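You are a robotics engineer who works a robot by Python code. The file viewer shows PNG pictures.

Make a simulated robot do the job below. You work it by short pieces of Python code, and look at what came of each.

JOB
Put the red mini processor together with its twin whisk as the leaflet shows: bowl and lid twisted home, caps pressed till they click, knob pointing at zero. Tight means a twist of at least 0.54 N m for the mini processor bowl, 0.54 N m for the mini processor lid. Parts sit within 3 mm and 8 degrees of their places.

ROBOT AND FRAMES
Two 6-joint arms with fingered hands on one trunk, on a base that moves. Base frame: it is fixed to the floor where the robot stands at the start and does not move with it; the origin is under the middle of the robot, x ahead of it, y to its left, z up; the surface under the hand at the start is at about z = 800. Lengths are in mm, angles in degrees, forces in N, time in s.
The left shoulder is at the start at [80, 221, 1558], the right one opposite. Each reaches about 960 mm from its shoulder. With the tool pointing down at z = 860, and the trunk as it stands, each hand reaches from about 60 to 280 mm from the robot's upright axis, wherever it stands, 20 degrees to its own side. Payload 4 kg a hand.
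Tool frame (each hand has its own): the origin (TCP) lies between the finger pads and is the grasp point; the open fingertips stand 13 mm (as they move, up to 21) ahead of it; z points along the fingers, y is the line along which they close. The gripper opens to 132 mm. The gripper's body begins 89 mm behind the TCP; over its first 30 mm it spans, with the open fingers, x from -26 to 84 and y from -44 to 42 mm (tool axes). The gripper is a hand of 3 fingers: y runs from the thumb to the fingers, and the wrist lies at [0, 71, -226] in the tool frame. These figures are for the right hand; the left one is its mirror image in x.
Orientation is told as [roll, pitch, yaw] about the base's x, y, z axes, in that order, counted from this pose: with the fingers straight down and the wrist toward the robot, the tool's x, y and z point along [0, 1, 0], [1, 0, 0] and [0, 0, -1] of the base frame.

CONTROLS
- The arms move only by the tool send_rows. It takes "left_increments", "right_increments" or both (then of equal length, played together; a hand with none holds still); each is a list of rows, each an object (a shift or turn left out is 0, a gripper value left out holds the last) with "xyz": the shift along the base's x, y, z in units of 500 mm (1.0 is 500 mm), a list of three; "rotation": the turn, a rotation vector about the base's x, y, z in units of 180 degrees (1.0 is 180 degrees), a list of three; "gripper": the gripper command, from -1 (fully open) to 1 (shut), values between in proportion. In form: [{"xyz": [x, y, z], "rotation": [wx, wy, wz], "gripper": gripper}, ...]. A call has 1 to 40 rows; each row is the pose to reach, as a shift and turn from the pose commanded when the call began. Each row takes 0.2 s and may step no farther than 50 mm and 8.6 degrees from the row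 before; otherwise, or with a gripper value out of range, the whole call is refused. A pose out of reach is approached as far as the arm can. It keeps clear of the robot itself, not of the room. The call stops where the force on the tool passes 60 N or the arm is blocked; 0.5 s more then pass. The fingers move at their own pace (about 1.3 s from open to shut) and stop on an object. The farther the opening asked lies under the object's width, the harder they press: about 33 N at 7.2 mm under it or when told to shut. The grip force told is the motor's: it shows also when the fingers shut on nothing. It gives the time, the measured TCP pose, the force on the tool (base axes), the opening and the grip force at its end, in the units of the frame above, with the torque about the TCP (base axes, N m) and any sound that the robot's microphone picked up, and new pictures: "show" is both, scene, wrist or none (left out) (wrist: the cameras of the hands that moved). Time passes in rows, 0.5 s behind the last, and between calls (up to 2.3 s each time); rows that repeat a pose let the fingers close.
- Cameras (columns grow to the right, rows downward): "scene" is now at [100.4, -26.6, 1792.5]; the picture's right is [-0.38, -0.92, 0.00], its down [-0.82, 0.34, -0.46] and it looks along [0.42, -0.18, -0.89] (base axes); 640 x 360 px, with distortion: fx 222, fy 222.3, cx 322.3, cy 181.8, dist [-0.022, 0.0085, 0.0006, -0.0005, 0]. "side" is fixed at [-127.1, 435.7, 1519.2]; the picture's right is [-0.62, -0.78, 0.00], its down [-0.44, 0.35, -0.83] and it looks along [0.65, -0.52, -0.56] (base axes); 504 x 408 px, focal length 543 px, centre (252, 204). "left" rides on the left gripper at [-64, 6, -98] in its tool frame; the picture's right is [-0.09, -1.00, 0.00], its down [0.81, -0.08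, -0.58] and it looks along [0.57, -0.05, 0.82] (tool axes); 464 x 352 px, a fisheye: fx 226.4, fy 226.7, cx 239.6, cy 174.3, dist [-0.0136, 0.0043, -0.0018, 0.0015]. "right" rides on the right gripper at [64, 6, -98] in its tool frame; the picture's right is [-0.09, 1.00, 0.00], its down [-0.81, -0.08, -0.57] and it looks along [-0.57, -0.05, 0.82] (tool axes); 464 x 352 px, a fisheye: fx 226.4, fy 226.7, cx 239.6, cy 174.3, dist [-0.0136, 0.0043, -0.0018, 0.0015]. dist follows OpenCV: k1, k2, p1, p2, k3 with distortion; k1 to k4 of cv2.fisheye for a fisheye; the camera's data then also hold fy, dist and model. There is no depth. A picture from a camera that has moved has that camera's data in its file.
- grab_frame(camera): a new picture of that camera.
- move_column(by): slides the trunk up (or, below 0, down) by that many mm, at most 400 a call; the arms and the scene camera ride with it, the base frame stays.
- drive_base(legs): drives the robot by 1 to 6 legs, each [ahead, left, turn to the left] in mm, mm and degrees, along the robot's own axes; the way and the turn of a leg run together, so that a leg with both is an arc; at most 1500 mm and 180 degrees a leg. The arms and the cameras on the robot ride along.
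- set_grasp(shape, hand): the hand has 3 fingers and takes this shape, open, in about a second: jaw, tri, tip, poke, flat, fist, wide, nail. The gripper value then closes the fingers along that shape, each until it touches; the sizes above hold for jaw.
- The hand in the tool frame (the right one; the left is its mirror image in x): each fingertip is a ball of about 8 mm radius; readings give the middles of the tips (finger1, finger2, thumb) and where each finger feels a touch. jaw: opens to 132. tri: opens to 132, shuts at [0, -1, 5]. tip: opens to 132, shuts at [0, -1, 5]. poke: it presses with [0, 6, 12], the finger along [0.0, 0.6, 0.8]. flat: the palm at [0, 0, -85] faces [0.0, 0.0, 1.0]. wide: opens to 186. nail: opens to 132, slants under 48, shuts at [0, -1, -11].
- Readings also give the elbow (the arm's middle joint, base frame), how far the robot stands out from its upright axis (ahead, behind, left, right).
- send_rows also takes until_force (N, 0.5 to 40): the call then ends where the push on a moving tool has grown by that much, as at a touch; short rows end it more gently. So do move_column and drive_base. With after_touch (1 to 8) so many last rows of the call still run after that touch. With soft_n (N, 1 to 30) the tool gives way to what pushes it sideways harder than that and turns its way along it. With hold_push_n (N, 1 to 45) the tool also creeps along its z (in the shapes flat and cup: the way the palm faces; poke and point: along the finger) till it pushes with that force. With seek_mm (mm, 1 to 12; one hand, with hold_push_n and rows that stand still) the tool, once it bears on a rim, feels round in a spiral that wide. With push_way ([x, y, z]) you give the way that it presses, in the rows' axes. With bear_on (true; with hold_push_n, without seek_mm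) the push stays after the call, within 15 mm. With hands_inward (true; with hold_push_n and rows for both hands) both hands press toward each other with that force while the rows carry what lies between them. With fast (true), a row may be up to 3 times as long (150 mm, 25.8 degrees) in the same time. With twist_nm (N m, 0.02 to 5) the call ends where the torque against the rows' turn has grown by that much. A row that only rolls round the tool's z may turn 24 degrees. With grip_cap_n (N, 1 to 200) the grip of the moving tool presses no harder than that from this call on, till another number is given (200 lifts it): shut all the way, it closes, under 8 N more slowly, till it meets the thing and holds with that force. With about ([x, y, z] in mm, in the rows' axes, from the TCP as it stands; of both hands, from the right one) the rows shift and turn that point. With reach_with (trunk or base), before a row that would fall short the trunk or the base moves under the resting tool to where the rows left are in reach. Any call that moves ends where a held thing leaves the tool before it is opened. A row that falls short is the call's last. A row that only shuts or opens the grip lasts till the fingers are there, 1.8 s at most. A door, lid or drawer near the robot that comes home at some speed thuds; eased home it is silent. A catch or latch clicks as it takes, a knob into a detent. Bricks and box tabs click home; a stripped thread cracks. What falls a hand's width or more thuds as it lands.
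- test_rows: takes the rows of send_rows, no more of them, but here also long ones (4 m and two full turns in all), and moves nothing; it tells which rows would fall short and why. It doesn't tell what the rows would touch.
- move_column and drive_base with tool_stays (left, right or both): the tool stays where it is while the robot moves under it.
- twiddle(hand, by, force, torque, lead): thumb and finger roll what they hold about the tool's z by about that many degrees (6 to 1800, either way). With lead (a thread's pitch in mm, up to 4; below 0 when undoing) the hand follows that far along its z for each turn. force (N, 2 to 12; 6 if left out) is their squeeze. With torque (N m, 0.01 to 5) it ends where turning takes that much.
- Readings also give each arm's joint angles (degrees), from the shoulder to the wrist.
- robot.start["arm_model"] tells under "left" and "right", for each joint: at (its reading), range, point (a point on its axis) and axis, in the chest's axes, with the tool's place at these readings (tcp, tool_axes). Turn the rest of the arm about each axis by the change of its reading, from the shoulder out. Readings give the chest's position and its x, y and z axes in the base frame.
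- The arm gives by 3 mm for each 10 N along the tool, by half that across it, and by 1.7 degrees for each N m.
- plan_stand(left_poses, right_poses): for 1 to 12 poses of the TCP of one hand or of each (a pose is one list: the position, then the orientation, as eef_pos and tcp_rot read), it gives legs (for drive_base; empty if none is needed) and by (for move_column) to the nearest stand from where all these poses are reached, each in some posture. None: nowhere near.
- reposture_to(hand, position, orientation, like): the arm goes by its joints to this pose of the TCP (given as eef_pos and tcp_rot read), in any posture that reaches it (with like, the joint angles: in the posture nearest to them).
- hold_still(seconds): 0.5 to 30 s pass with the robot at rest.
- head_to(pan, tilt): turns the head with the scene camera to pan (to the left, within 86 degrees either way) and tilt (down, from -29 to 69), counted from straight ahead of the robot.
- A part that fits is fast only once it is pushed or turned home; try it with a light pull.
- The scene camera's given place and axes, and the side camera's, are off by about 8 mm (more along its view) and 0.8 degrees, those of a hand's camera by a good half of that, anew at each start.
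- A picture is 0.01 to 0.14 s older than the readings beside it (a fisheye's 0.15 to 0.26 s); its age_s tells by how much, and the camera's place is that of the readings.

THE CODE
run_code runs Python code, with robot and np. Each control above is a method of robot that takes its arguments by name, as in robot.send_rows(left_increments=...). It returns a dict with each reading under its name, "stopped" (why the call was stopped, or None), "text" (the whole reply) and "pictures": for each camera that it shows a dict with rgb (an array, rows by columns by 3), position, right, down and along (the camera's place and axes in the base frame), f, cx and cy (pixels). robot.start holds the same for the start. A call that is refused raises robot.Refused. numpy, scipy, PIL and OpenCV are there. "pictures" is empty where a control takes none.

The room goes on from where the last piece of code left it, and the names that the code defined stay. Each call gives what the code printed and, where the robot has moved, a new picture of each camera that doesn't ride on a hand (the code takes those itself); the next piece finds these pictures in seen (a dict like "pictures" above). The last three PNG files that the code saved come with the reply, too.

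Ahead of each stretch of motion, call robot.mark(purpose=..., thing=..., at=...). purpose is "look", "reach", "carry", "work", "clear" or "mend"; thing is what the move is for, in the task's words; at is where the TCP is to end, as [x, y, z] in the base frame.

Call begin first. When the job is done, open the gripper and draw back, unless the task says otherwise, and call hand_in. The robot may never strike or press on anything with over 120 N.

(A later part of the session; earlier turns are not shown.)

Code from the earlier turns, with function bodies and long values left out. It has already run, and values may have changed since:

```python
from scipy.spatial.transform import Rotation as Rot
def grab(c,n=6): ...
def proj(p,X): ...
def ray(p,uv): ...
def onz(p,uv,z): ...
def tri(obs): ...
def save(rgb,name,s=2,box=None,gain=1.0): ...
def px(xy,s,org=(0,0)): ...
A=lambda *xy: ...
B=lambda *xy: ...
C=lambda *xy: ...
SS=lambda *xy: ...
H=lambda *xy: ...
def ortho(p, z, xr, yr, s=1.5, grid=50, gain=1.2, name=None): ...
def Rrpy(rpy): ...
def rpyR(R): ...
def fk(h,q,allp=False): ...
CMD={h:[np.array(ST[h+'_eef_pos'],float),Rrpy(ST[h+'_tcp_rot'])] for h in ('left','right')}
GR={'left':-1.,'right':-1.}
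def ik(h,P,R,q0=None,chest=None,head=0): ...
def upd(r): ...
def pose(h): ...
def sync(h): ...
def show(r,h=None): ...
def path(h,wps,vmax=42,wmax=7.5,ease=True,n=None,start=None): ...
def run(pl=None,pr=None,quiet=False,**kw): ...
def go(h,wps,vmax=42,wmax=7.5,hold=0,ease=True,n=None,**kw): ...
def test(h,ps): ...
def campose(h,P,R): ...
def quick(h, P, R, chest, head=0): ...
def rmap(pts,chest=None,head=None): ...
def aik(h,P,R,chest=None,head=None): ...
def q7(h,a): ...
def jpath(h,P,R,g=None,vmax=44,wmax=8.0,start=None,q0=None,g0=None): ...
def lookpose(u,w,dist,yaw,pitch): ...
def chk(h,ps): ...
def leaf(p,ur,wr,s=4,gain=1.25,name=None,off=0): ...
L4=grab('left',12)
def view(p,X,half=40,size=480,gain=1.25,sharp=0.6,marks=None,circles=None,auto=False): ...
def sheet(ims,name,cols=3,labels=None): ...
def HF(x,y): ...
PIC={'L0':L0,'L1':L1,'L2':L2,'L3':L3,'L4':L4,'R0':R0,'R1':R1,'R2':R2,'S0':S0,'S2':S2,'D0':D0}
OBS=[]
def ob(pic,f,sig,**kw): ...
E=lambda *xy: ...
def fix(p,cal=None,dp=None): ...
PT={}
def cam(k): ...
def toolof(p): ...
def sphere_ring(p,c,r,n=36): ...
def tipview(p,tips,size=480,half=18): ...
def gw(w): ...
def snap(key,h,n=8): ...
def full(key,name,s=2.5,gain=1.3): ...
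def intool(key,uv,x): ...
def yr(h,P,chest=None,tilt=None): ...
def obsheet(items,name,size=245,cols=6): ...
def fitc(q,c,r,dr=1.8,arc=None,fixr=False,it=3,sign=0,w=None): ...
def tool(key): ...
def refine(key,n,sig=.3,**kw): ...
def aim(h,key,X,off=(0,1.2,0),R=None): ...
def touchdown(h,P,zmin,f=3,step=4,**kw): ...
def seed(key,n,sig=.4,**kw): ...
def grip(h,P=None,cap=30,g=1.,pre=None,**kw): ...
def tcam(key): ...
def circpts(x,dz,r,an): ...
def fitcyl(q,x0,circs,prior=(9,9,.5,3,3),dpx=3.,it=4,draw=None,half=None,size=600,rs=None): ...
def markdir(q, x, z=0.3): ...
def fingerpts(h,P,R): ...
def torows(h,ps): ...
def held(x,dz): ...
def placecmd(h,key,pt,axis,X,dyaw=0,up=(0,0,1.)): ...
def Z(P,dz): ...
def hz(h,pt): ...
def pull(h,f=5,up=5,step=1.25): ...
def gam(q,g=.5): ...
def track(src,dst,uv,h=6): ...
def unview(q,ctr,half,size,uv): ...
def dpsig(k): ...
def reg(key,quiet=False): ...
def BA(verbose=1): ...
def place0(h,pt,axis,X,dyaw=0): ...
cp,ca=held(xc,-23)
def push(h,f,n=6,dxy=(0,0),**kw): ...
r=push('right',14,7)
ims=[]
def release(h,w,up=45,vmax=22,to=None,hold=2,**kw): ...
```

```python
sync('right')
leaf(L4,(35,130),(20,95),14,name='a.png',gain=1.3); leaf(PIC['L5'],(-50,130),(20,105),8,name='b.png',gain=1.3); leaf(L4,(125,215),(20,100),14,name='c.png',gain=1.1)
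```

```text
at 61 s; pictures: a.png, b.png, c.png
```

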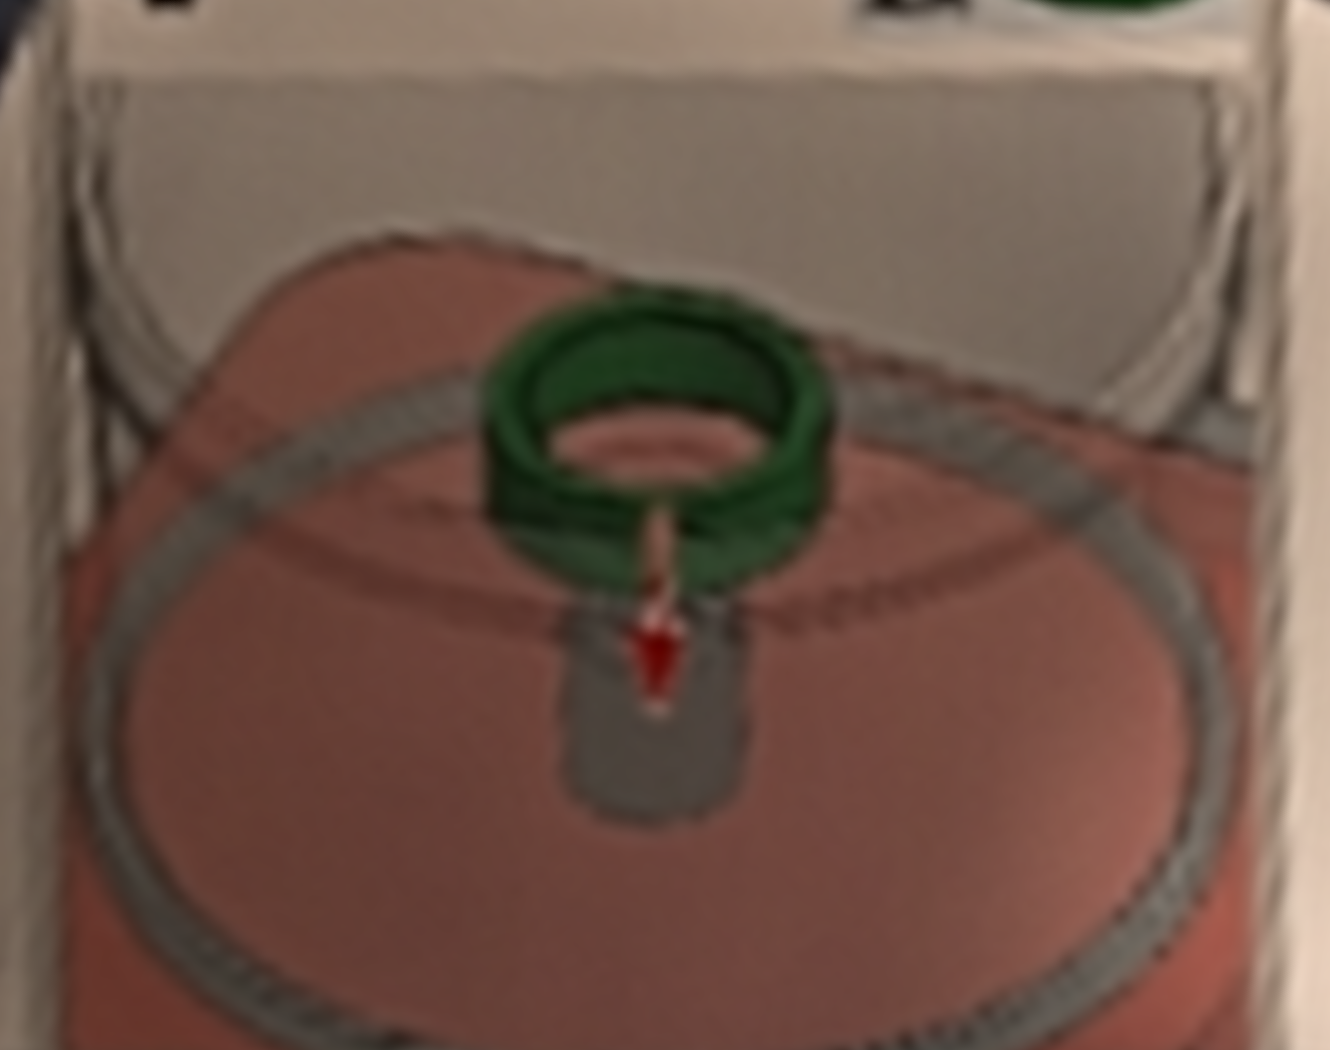

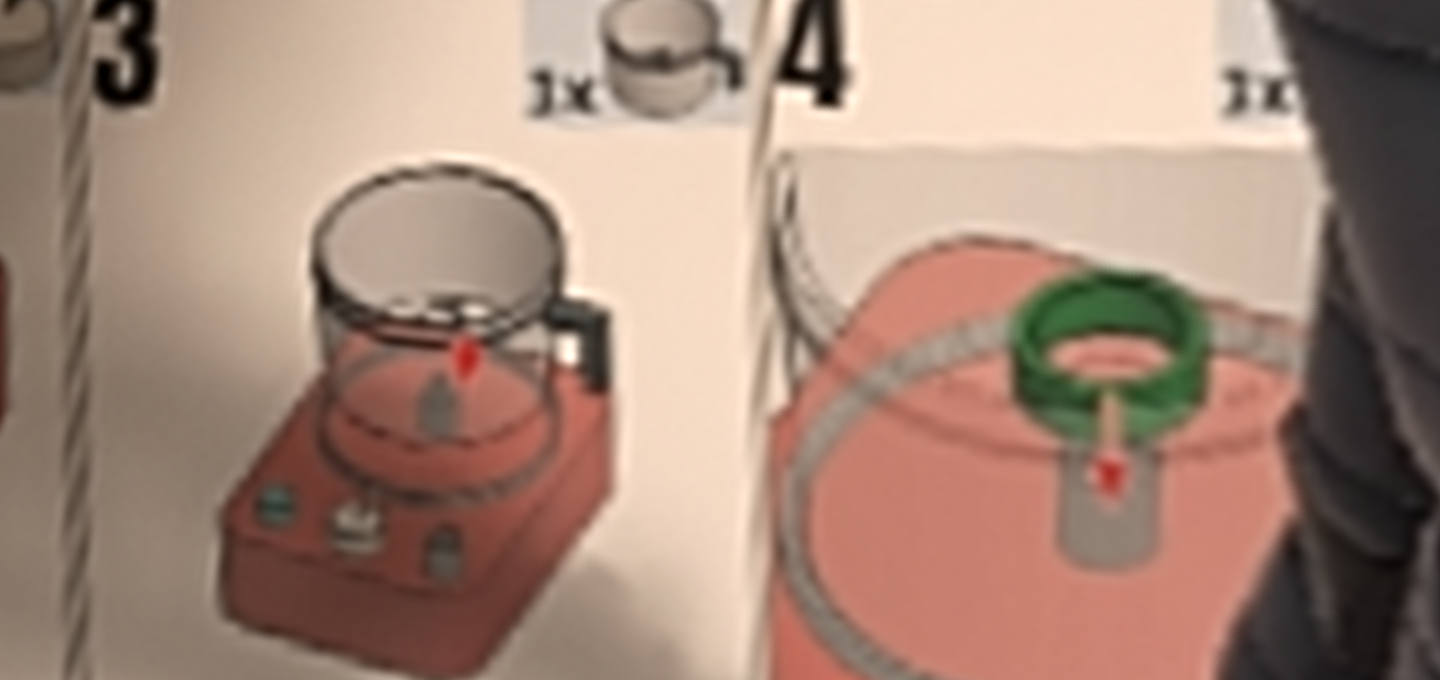

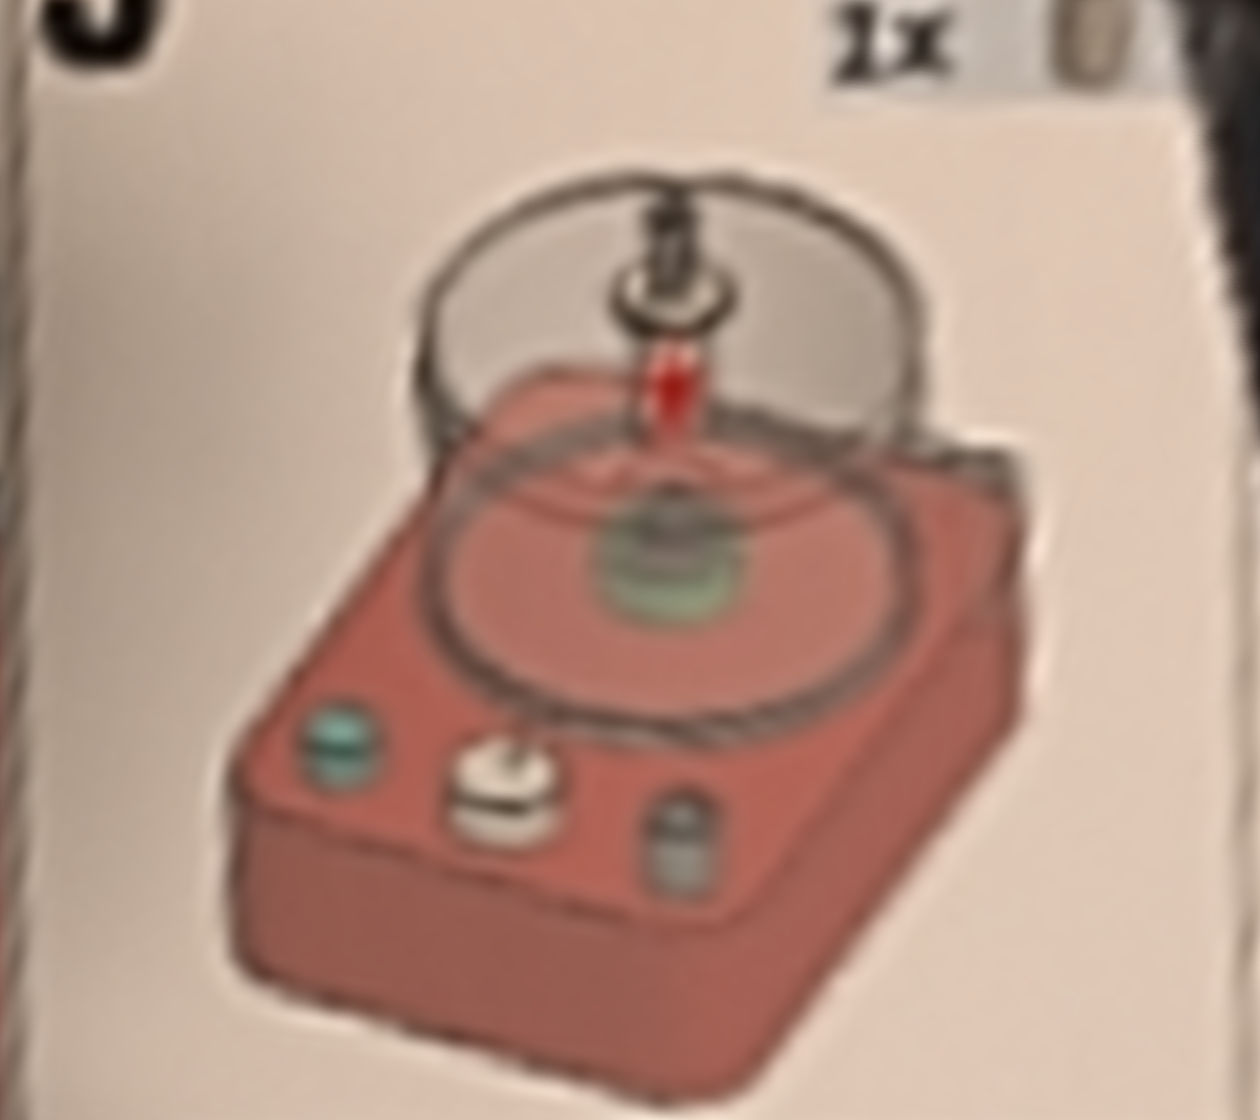

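```python
robot.mark(purpose='work',thing='press the drive coupling home with a fingertip',at=[574,-410,932])
r=upd(robot.set_grasp(shape='poke',hand='right')); show(r,'right'); print(r['right_fingertips'])
GR['right']=-1
R=Rrpy([0,0,210]); P=Z(PT['pin'],921.5+8-PT['pin'][2])-R@np.array([0,6,12.]); print(P)
p=path('right',[(Z(P,12)+[4,-15,0],R),(P,R)],vmax=26); assert chk('right',p); r=run(None,p+[p[-1]]*2); print(r['right_fingertips'])
snap('R19','right'); full('R19','a.png'); snap('D6','side'); save(PIC['D6']['rgb'],'b.png',8,(290,80,420,220),1.3)
```

```text
t=62.1 stop=None
 right pos [589.1, -487.4, 956.2] rot [-0.1, -0.6, -155.1] F [0.2, 0.5, 0.2] T [0.01, -0.03, 0.0] w 0.0 g 0.1 q [5.1, 8.6, 0.0, 115.1, 21.0, -89.4, 152.2]
[[12.3, 12.7, -20.2], [-12.3, 13.0, -19.4], [-0.1, 25.4, -11.2]]
[ 575.5985995  -409.24086815  941.5       ]
right reach margin 270 bend max 89 roll 153..156
t=63.8 stop=None
 right pos [574.6, -408.8, 944.0] rot [-0.1, 0.3, -149.8] F [-0.3, -0.2, -0.1] T [-0.03, -0.01, 0.02] w 0.0 g 0.1 q [-5.2, 5.0, 0.0, 117.0, 18.5, -85.7, 155.5]
  left_mean force: [0.39, 0.04, 0.16]
  right_mean force: [0.18, 0.19, 0.08]
  right joints allow a turn about the tool's z of: [10.0, -60.0]
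[[11.3, 14.4, -22.5], [-11.6, 13.8, -23.0], [-0.2, 27.7, -14.6]]
R19 tcp [ 575.3 -408.9  943.5] read-cam [-1.4  0.3  0.9] tcp-cmd [-0.3  0.3  2. ]
at 64 s; pictures: scene, side, a.png, b.png
```

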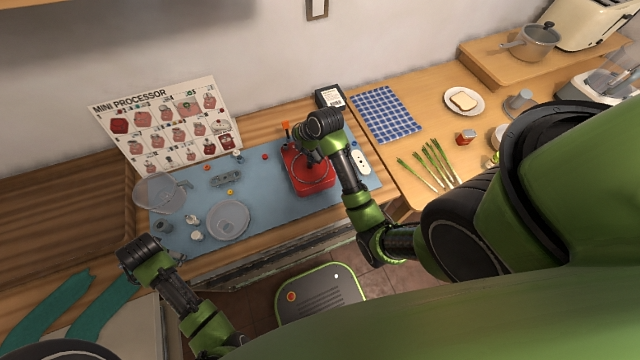

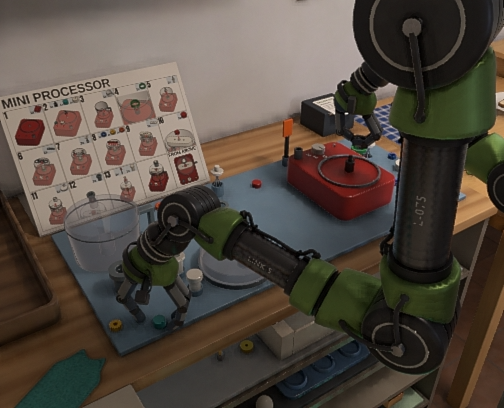

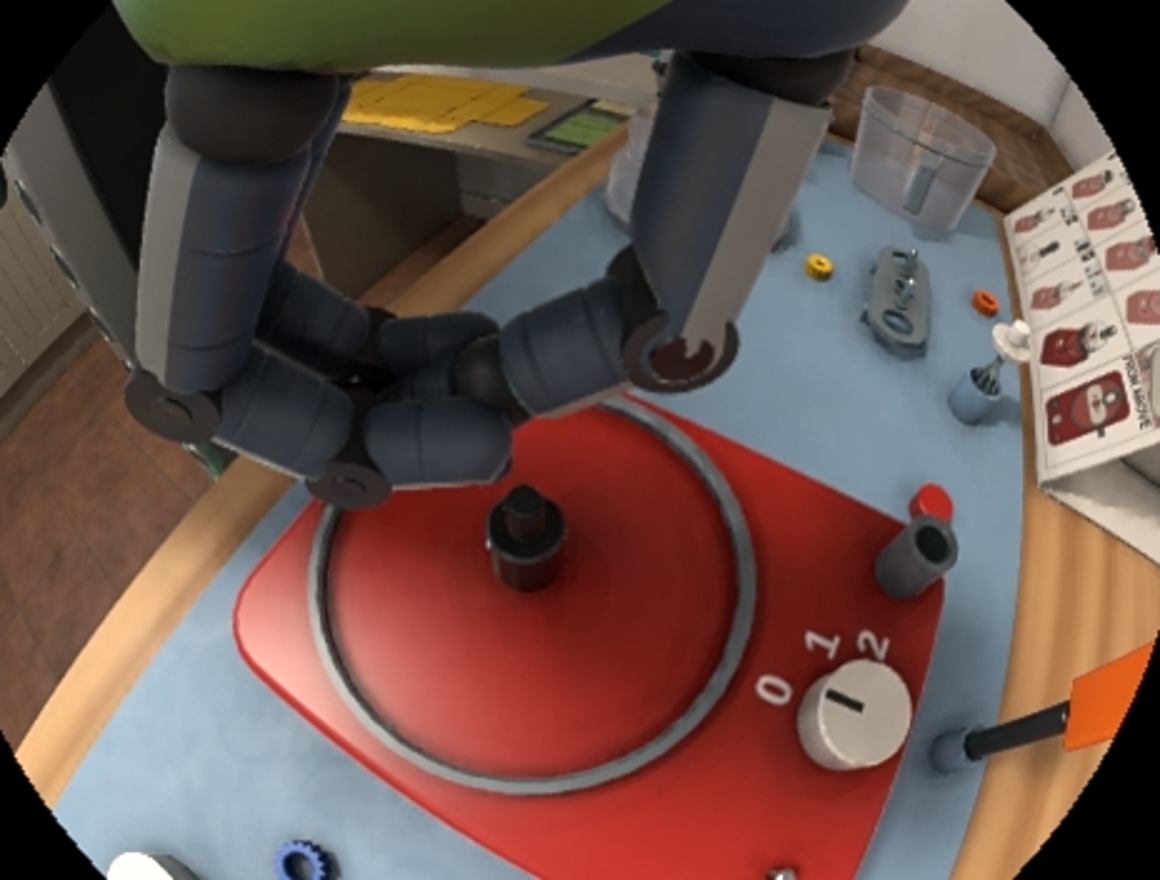

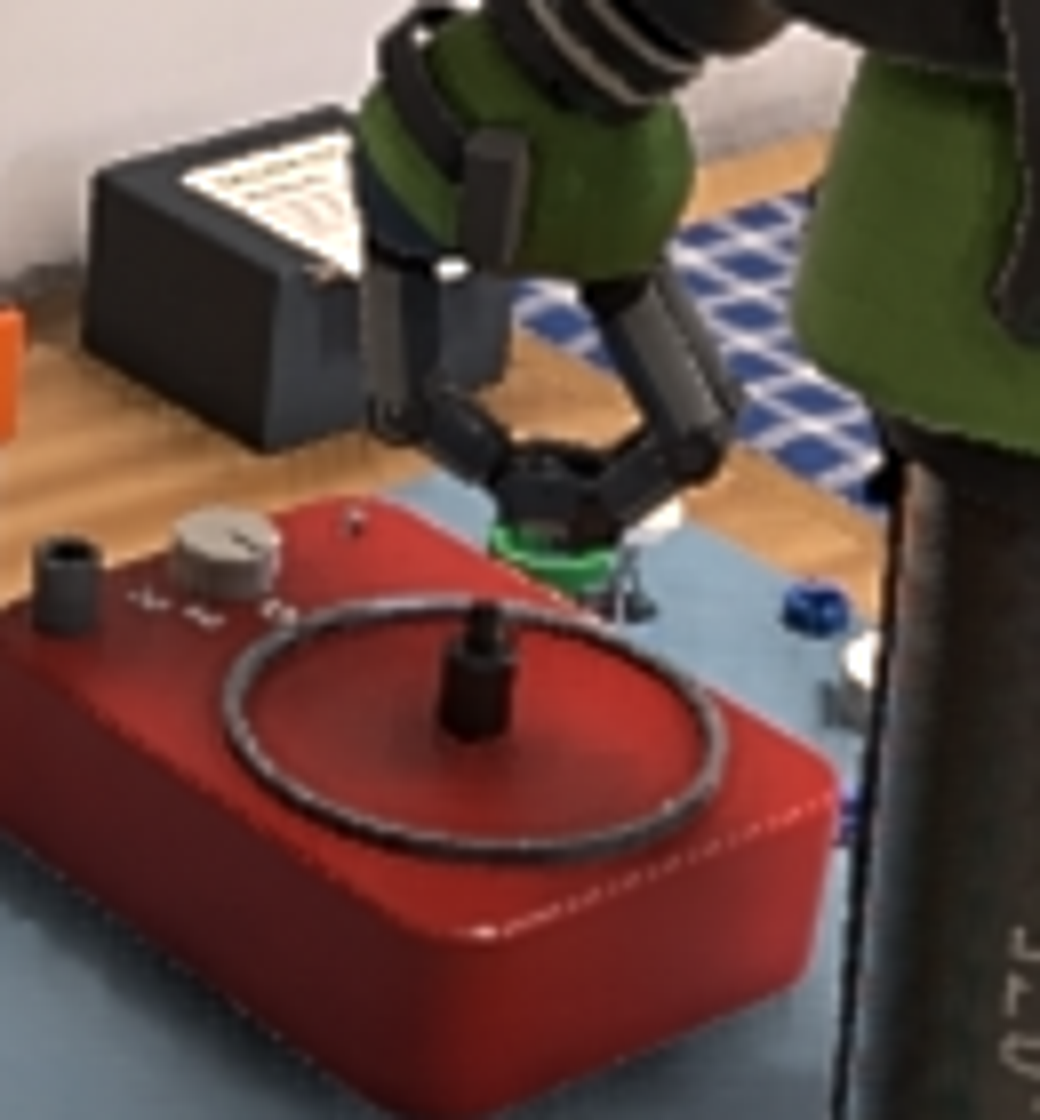

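```python
for n,uv,x in[('tPIP',(683,353),11),('tDIP',(487,372),0),('fPIP',(170,410),23),('fDIP',(349,486),21),('f1tip',(478,445),12)]:
    print(n,intool('R19',HF(*uv),x).round(1))
ob('R19',HF,.5,sock=(934,545),d0=(774,691),y2=(820,263),org=(987,299),blueA=(299,863),red=(932,499)); reg('R19')
ob('R18',HF,.5,d0=(775,473),blueA=(383,720),covC=(295,844),covN=(255,813),covF=(340,875),tpin=(816,606),beat1=(946,239)); reg('R18')
ims=[]
for k in('R18','R19'):
    x=fitcyl(gam(cam(k)),[*PT['pin'][:2],908.5],[(13,4.9,(-100,100)),(0,10.7,(-90,-35)),(0,10.7,(35,90)),(-22.5,10.7,(110,250))],prior=(.4,.4,5,2,2),dpx=2.5,draw=ims,size=700,half=28)
sheet(ims,'a.png')
```

```text
tPIP [ 11.  -22.5 -41.7]
tDIP [  0.    9.6 -28. ]
fPIP [ 23.   55.  -51.6]
fDIP [ 21.   34.1 -25.2]
f1tip [ 12.   11.9 -22. ]
R19 dp [ 0.02  0.44 -0.49 -0.17 -0.04  0.04] {'sock': (0.6, 1.3), 'd0': (0.1, 0.6), 'y2': (0.0, -0.1), 'org': (0.0, -0.7), 'blueA': (-0.1, -1.2), 'red': (-0.6, -2.2)}
R18 dp [-0.33 -0.02 -0.48  0.11 -0.02  0.05] {'d0': (0.1, 0.0), 'blueA': (0.3, -0.2), 'covC': (-0.5, 0.2), 'covN': (0.0, 0.3), 'covF': (-0.2, 0.2), 'tpin': (0.1, -0.8), 'beat1': (0.1, 1.1)}
fit [ 570.76 -412.07  910.34   -1.36    0.54] dr [-0.06 -0.27 -0.13 -0.05] sd [0.16 0.37 0.42 0.88 0.54] cost/n 0.05
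fit [ 570.68 -412.    908.68   -1.04    0.18] dr [ 0.15 -0.03 -0.21 -0.05] sd [0.22 0.32 0.74 0.65 0.51] cost/n 0.09
at 64 s; pictures: a.png
```

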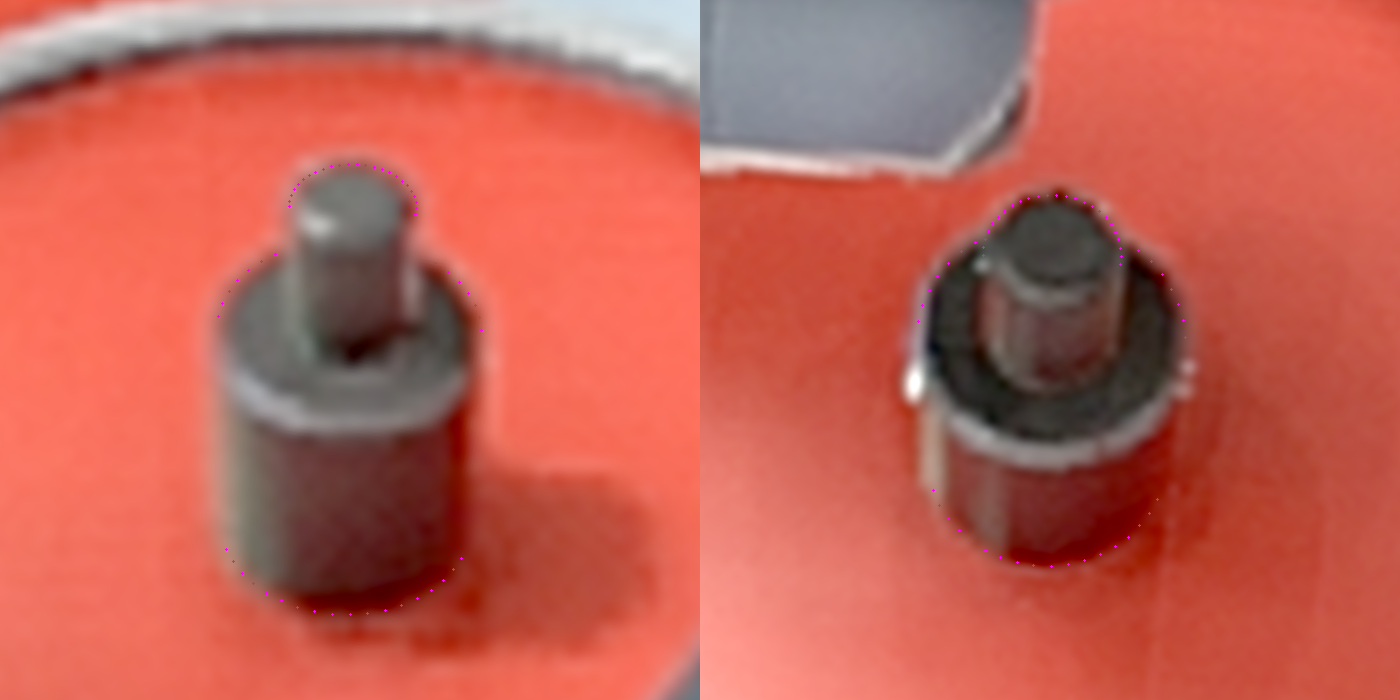

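```python
tp=np.array([-.2,29,-5.4])
P=aim('right','R19',[570.6,-412.1,922+6],tp); print(P)
robot.mark(purpose='work',thing='press the drive coupling home with the thumb tip',at=list(Z(P,-10)))
go('right',[(Z(P,8),None),(P,None)],vmax=14,hold=1)
r=touchdown('right',P,P[2]-14,3,3); print(hz('right',tp),r['right_fingertips'])
```

```text
[ 596.01909972 -398.08815596  921.36699861]
t=65.0 stop=None
 right pos [596.3, -397.1, 922.4] rot [-0.1, 0.3, -149.8] F [-0.4, -0.2, 0.3] T [0.03, -0.03, -0.02] w 0.0 g 0.0 q [-6.7, 6.7, 0.0, 111.3, 17.8, -81.6, 155.5]
  right joints allow a turn about the tool's z of: [10.0, -60.0]
t=66.1 stop=stopped in row 3 (right hand): the force on the tool changed by as much as was asked; the commanded pose now lies on the row's line, as far along as the tool got
 right pos [594.1, -398.0, 920.2] rot [-0.1, 0.3, -149.8] F [0.6, 0.2, 0.3] T [0.03, 0.02, -0.01] w 0.0 g 0.0 q [-6.6, 6.5, 0.0, 111.2, 17.8, -81.2, 155.4]
  right joints allow a turn about the tool's z of: [10.0, -70.0]
  stopped in row 3 (right hand): the force on the tool changed by as much as was asked; the commanded pose now lies on the row's line, as far along as the tool got
[ 568.9 -412.4  925.4] [[11.3, 14.4, -22.5], [-11.6, 13.8, -23.0], [-0.2, 27.7, -14.6]]
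at 66 s; pictures: scene, side
```

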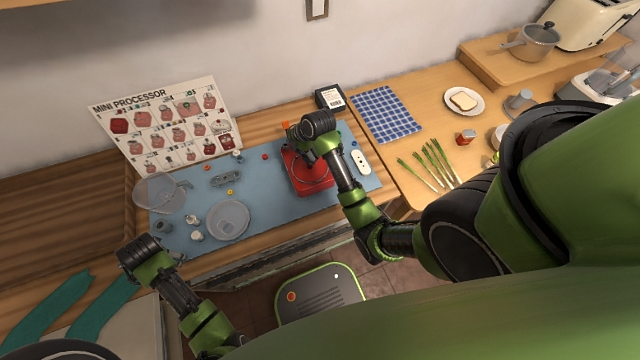

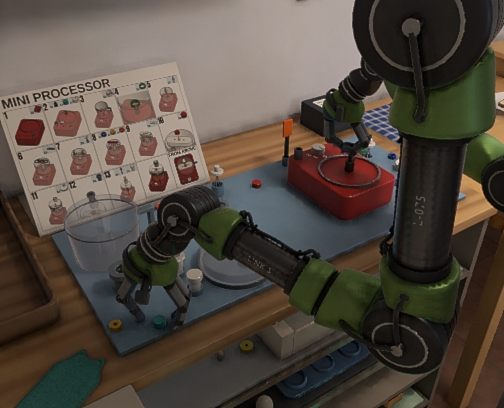

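```python
r=push('right',30,10); print(hz('right',tp),r['right_fingertips'])
snap('R20','right'); full('R20','a.png'); snap('D7','side'); save(PIC['D7']['rgb'],'b.png',8,(290,80,420,220),1.3)
```

```text
t=68.2 stop=None
 right pos [596.3, -397.0, 913.4] rot [0.2, -0.6, -149.9] F [-3.4, -1.8, 29.9] T [-0.46, 0.72, 0.01] w 0.0 g 0.0 q [-7.0, 6.9, 0.0, 109.2, 17.1, -80.5, 155.2]
  left_mean force: [0.1, -0.11, 0.05]
  right_mean force: [-2.25, -0.88, 21.25]
  right_touch: [None, None, [-0.2, 22.9, -13.0]]
  right joints allow a turn about the tool's z of: [10.0, -70.0]
  heard: snap
[ 571.2 -411.3  919.1] [[12.2, 13.5, -24.4], [-12.4, 14.4, -24.1], [0.6, 27.1, -15.9]]
R20 tcp [ 596.4 -397.3  913.5] read-cam [-0.1  0.5 -0.1] tcp-cmd [ 0.1 -0.3  0.1]
at 68 s; pictures: scene, side, a.png, b.png
```

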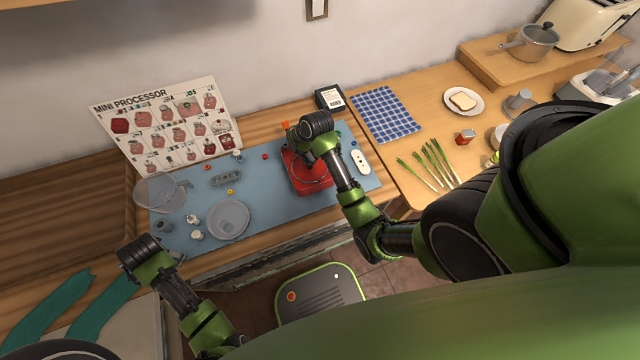

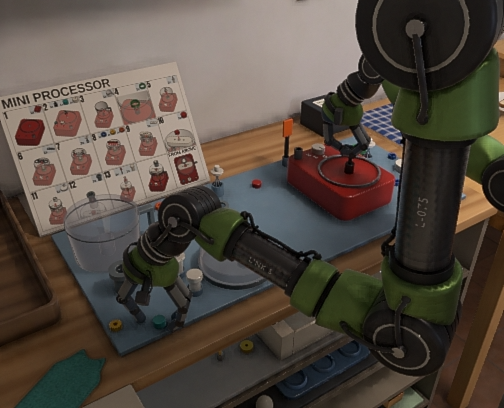

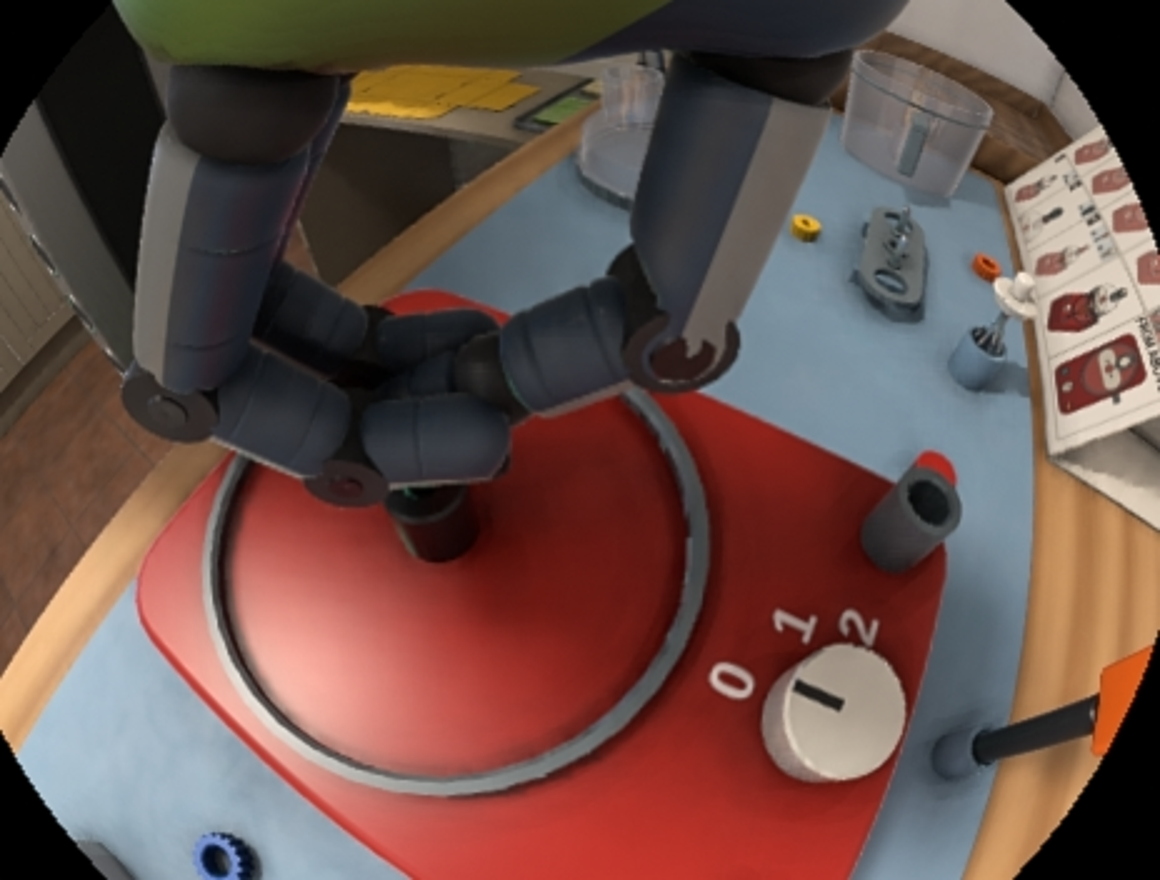

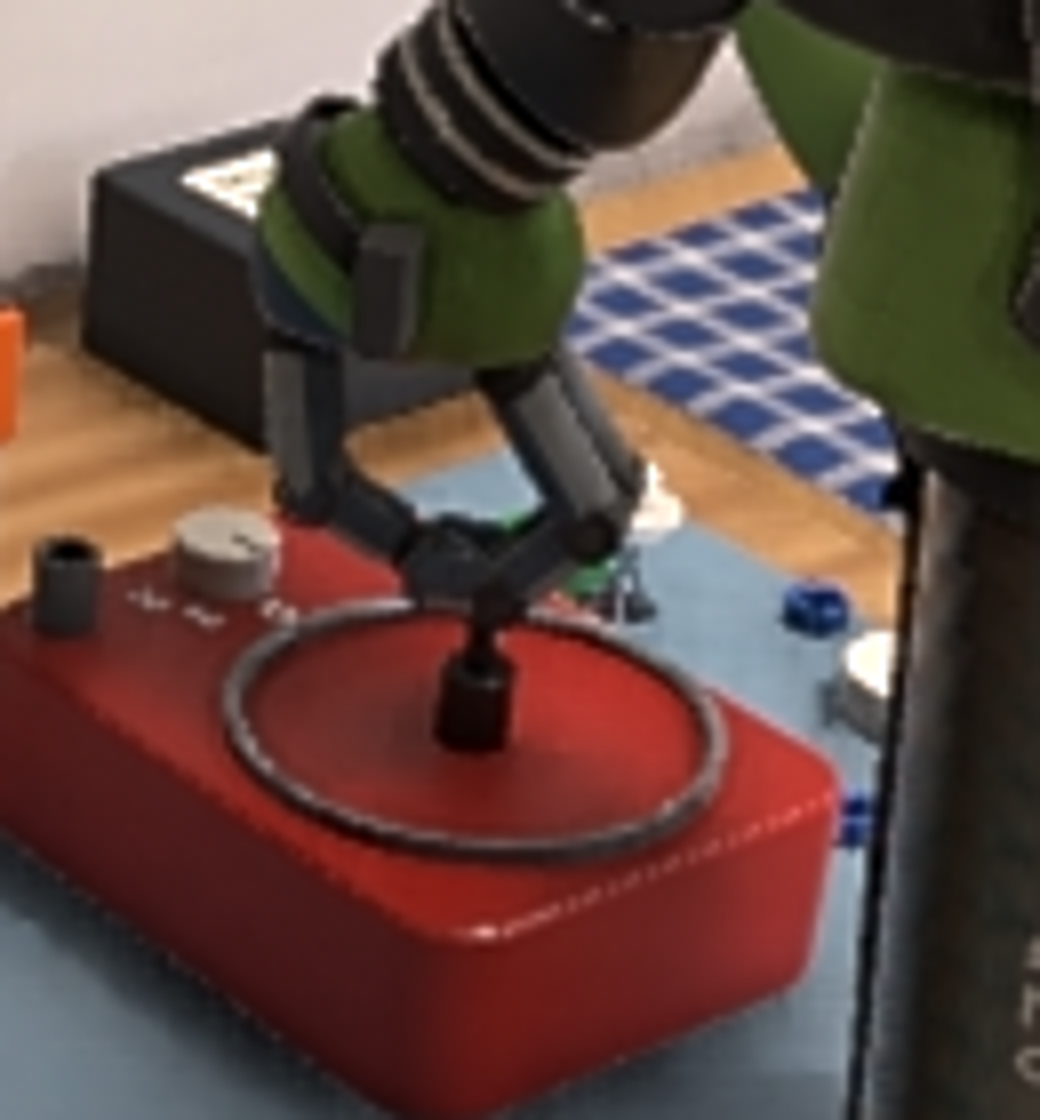

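```python
robot.mark(purpose='clear',thing='black drive coupling',at=[690,-610,950])
p=path('right',[(Z(CMD['right'][0],50),None),((690,-610,965),[0,0,215])],vmax=38); assert chk('right',p); run(None,p+[p[-1]])
r=upd(robot.set_grasp(shape='jaw',hand='right')); GR['right']=-1; sync('right'); print(r['right_eef_pos'],r['right_fingertips'])
snap('R21','right'); snap('L8','left'); snap('D8','side',12)
full('R21','a.png'); full('L8','b.png')
sheet([view(cam(k),Z(PT['pin'],0),30,600,auto=True,circles=[(*PT['pin'][:2],z,10.5) for z in(882,905)]) for k in('R21','D8')],'c.png')
```

```text
right reach margin 142 bend max 90 roll 131..157
t=70.5 stop=None
 right pos [689.1, -612.5, 951.3] rot [-0.2, 0.7, -145.0] F [-0.2, 0.0, 0.1] T [-0.03, 0.01, 0.01] w 0.0 g 0.0 q [18.2, 27.6, 0.0, 86.1, 33.5, -89.0, 129.6]
  right joints allow a turn about the tool's z of: [40.0, -50.0]
[689.3, -612.1, 951.6] [[12.0, 71.1, 6.2], [-12.0, 71.9, 5.6], [0.4, -68.7, 6.2]]
R21 tcp [ 689.6 -612.9  951.3] read-cam [-0.7  1.7  0.7] tcp-cmd [ 0.3 -0.8 -0.3]
L8 tcp [492.2 142.2 829.3] read-cam [0.6 0.3 0.1] tcp-cmd [ 0.4 -2.1  0.3]
at 71 s; pictures: scene, side, a.png, b.png, c.png
```

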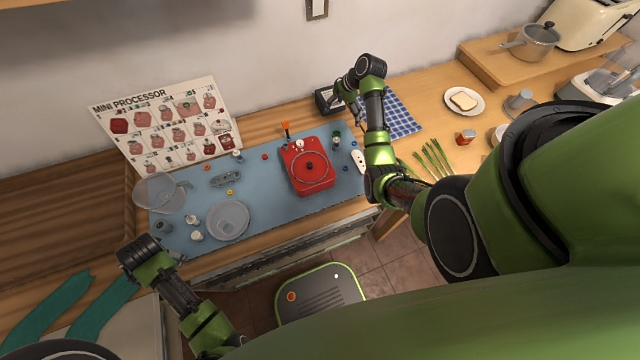

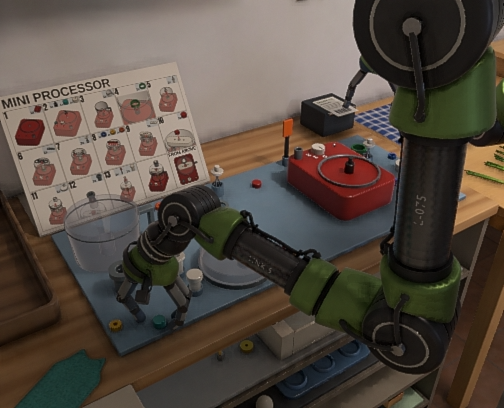

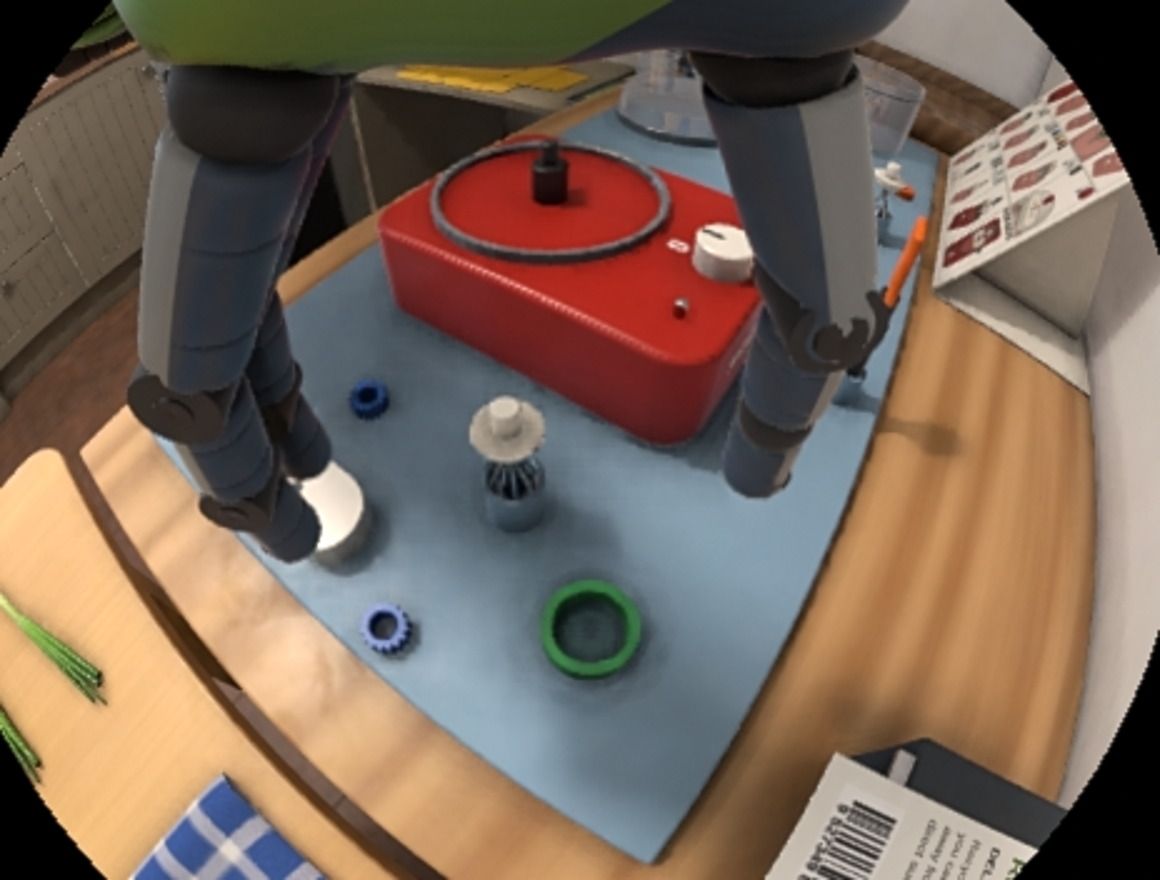

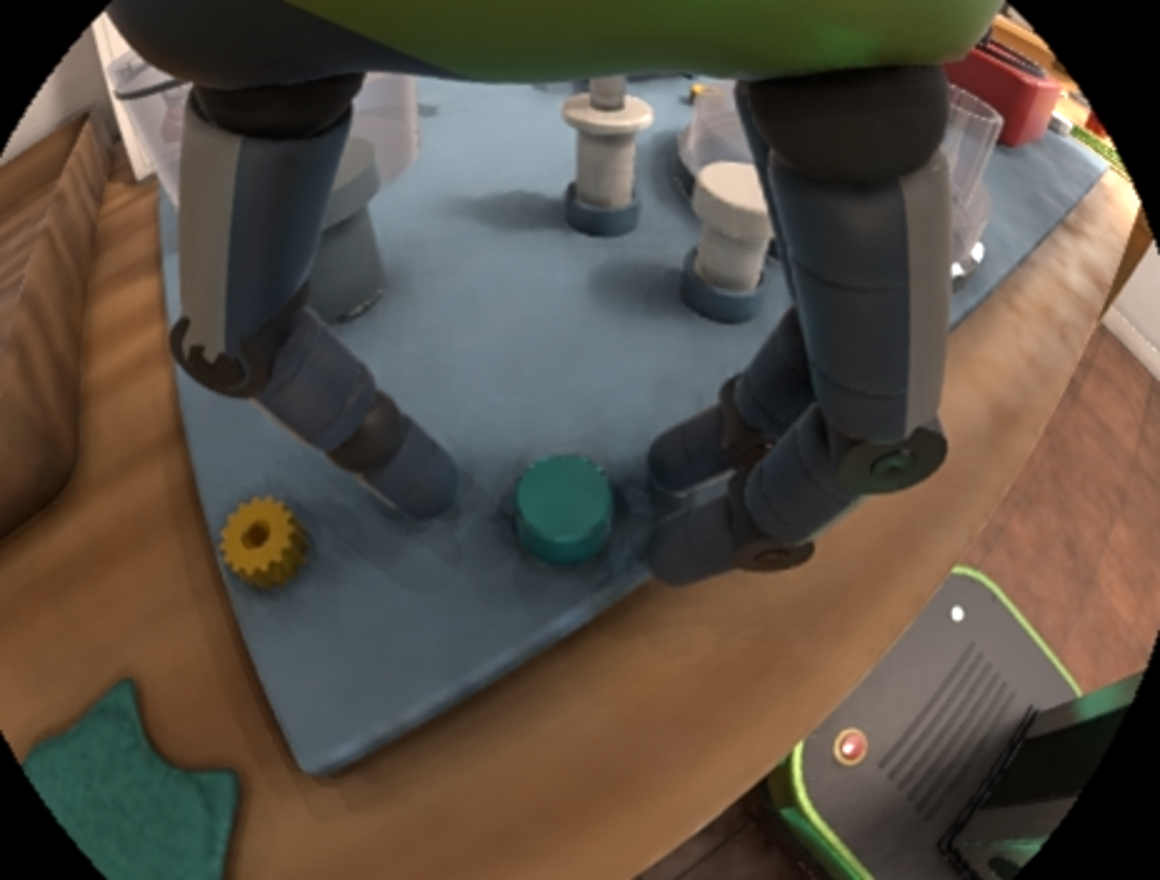

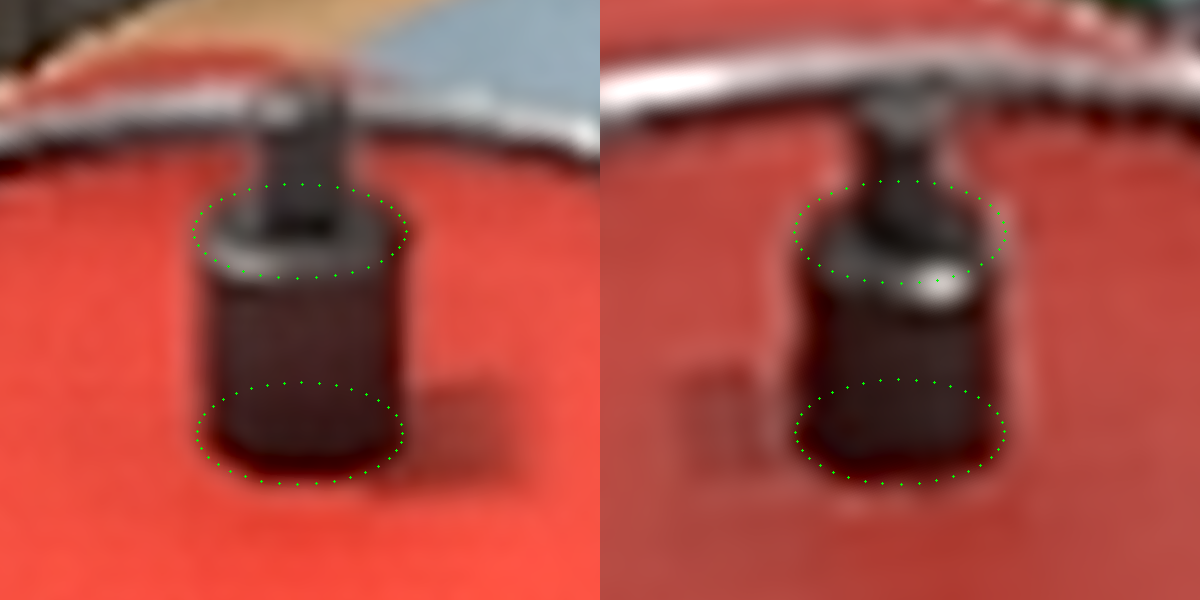

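```python
OBS[:]=[o for o in OBS if o[0]!='L7']
ob('L8',HF,.5,teal=(564,495),y1=(257,533),matFL=(313,768)); reg('L8')
x=fitcyl(cam('L8'),PT['teal'],[(0,11,(-110,110)),(-12,11,(110,250))],prior=(2,2,.5,.1,.1),draw='a.png')
for hk in(11,12,13,14):
    cb,rb,e=fitc(cam('L8'),x[:3]-[0,0,hk],11,1.5,arc=(120,240),fixr=True); print(hk,(cb-x[:3]).round(2),round(e,2))
def Rg(yaw,pitch=-4.,lean=0): return Rrpy([0,0,yaw])@Rot.from_euler('xy',[pitch,lean],degrees=True).as_matrix()
R=Rg(225); P=aim('left','L8',[x[0],x[1],822.5],(0,2.4,6),R); print(P,CMD['left'][0])
robot.mark(purpose='reach',thing='teal cap',at=list(Z(P,-3)))
ps=[[P,R,gw(38)]]+[[Z(P,-d),R,gw(38)] for d in(2,4,6,8,10,12)]
r=run(ps,None,until_force=2.5); print(r['left_fingertips'])
snap('L9','left'); full('L9','b.png')
```

```text
L8 dp [-0.56  0.62 -1.12  0.    0.02  0.09] {'teal': (0.4, -0.2), 'y1': (0.4, 0.0), 'matFL': (-1.1, -0.0)}
fit [489.42 141.58 823.32   0.    -0.01] dr [-0.17  0.08] sd [0.24 0.22 0.47 0.1  0.1 ] cost/n 0.18
11 [ -0.45   0.38 -11.  ] 0.17
12 [ -0.16   0.09 -12.  ] 0.15
13 [  0.15  -0.17 -13.  ] 0.14
14 [  0.46  -0.41 -14.  ] 0.14
[491.59267373 144.95915201 829.20705865] [491.85231361 144.25342315 829.07585995]
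t=72.7 stop=stopped in row 4 (left hand): the force on the tool changed by as much as was asked; the commanded pose now lies on the row's line, as far along as the tool got
 left pos [491.7, 142.6, 828.8] rot [0.0, -3.8, -134.8] F [-0.3, -0.2, 2.0] T [0.04, -0.02, -0.01] w 37.7 g 0.0 q [26.1, -10.6, 0.0, 114.5, -14.4, -70.4, -155.9]
  left_touch: [None, None, [0.1, -30.6, 14.1]]
  left joints allow a turn about the tool's z of: [10.0, -80.0]
  stopped in row 4 (left hand): the force on the tool changed by as much as was asked; the commanded pose now lies on the row's line, as far along as the tool got
[[-12.5, 27.3, 5.1], [12.0, 26.2, 4.7], [0.3, -27.9, 3.6]]
L9 tcp [491.8 143.1 828.6] read-cam [-0.2 -1.   0.5] tcp-cmd [ 0.1  0.5 -0.2]
at 73 s; pictures: scene, side, a.png, b.png
```

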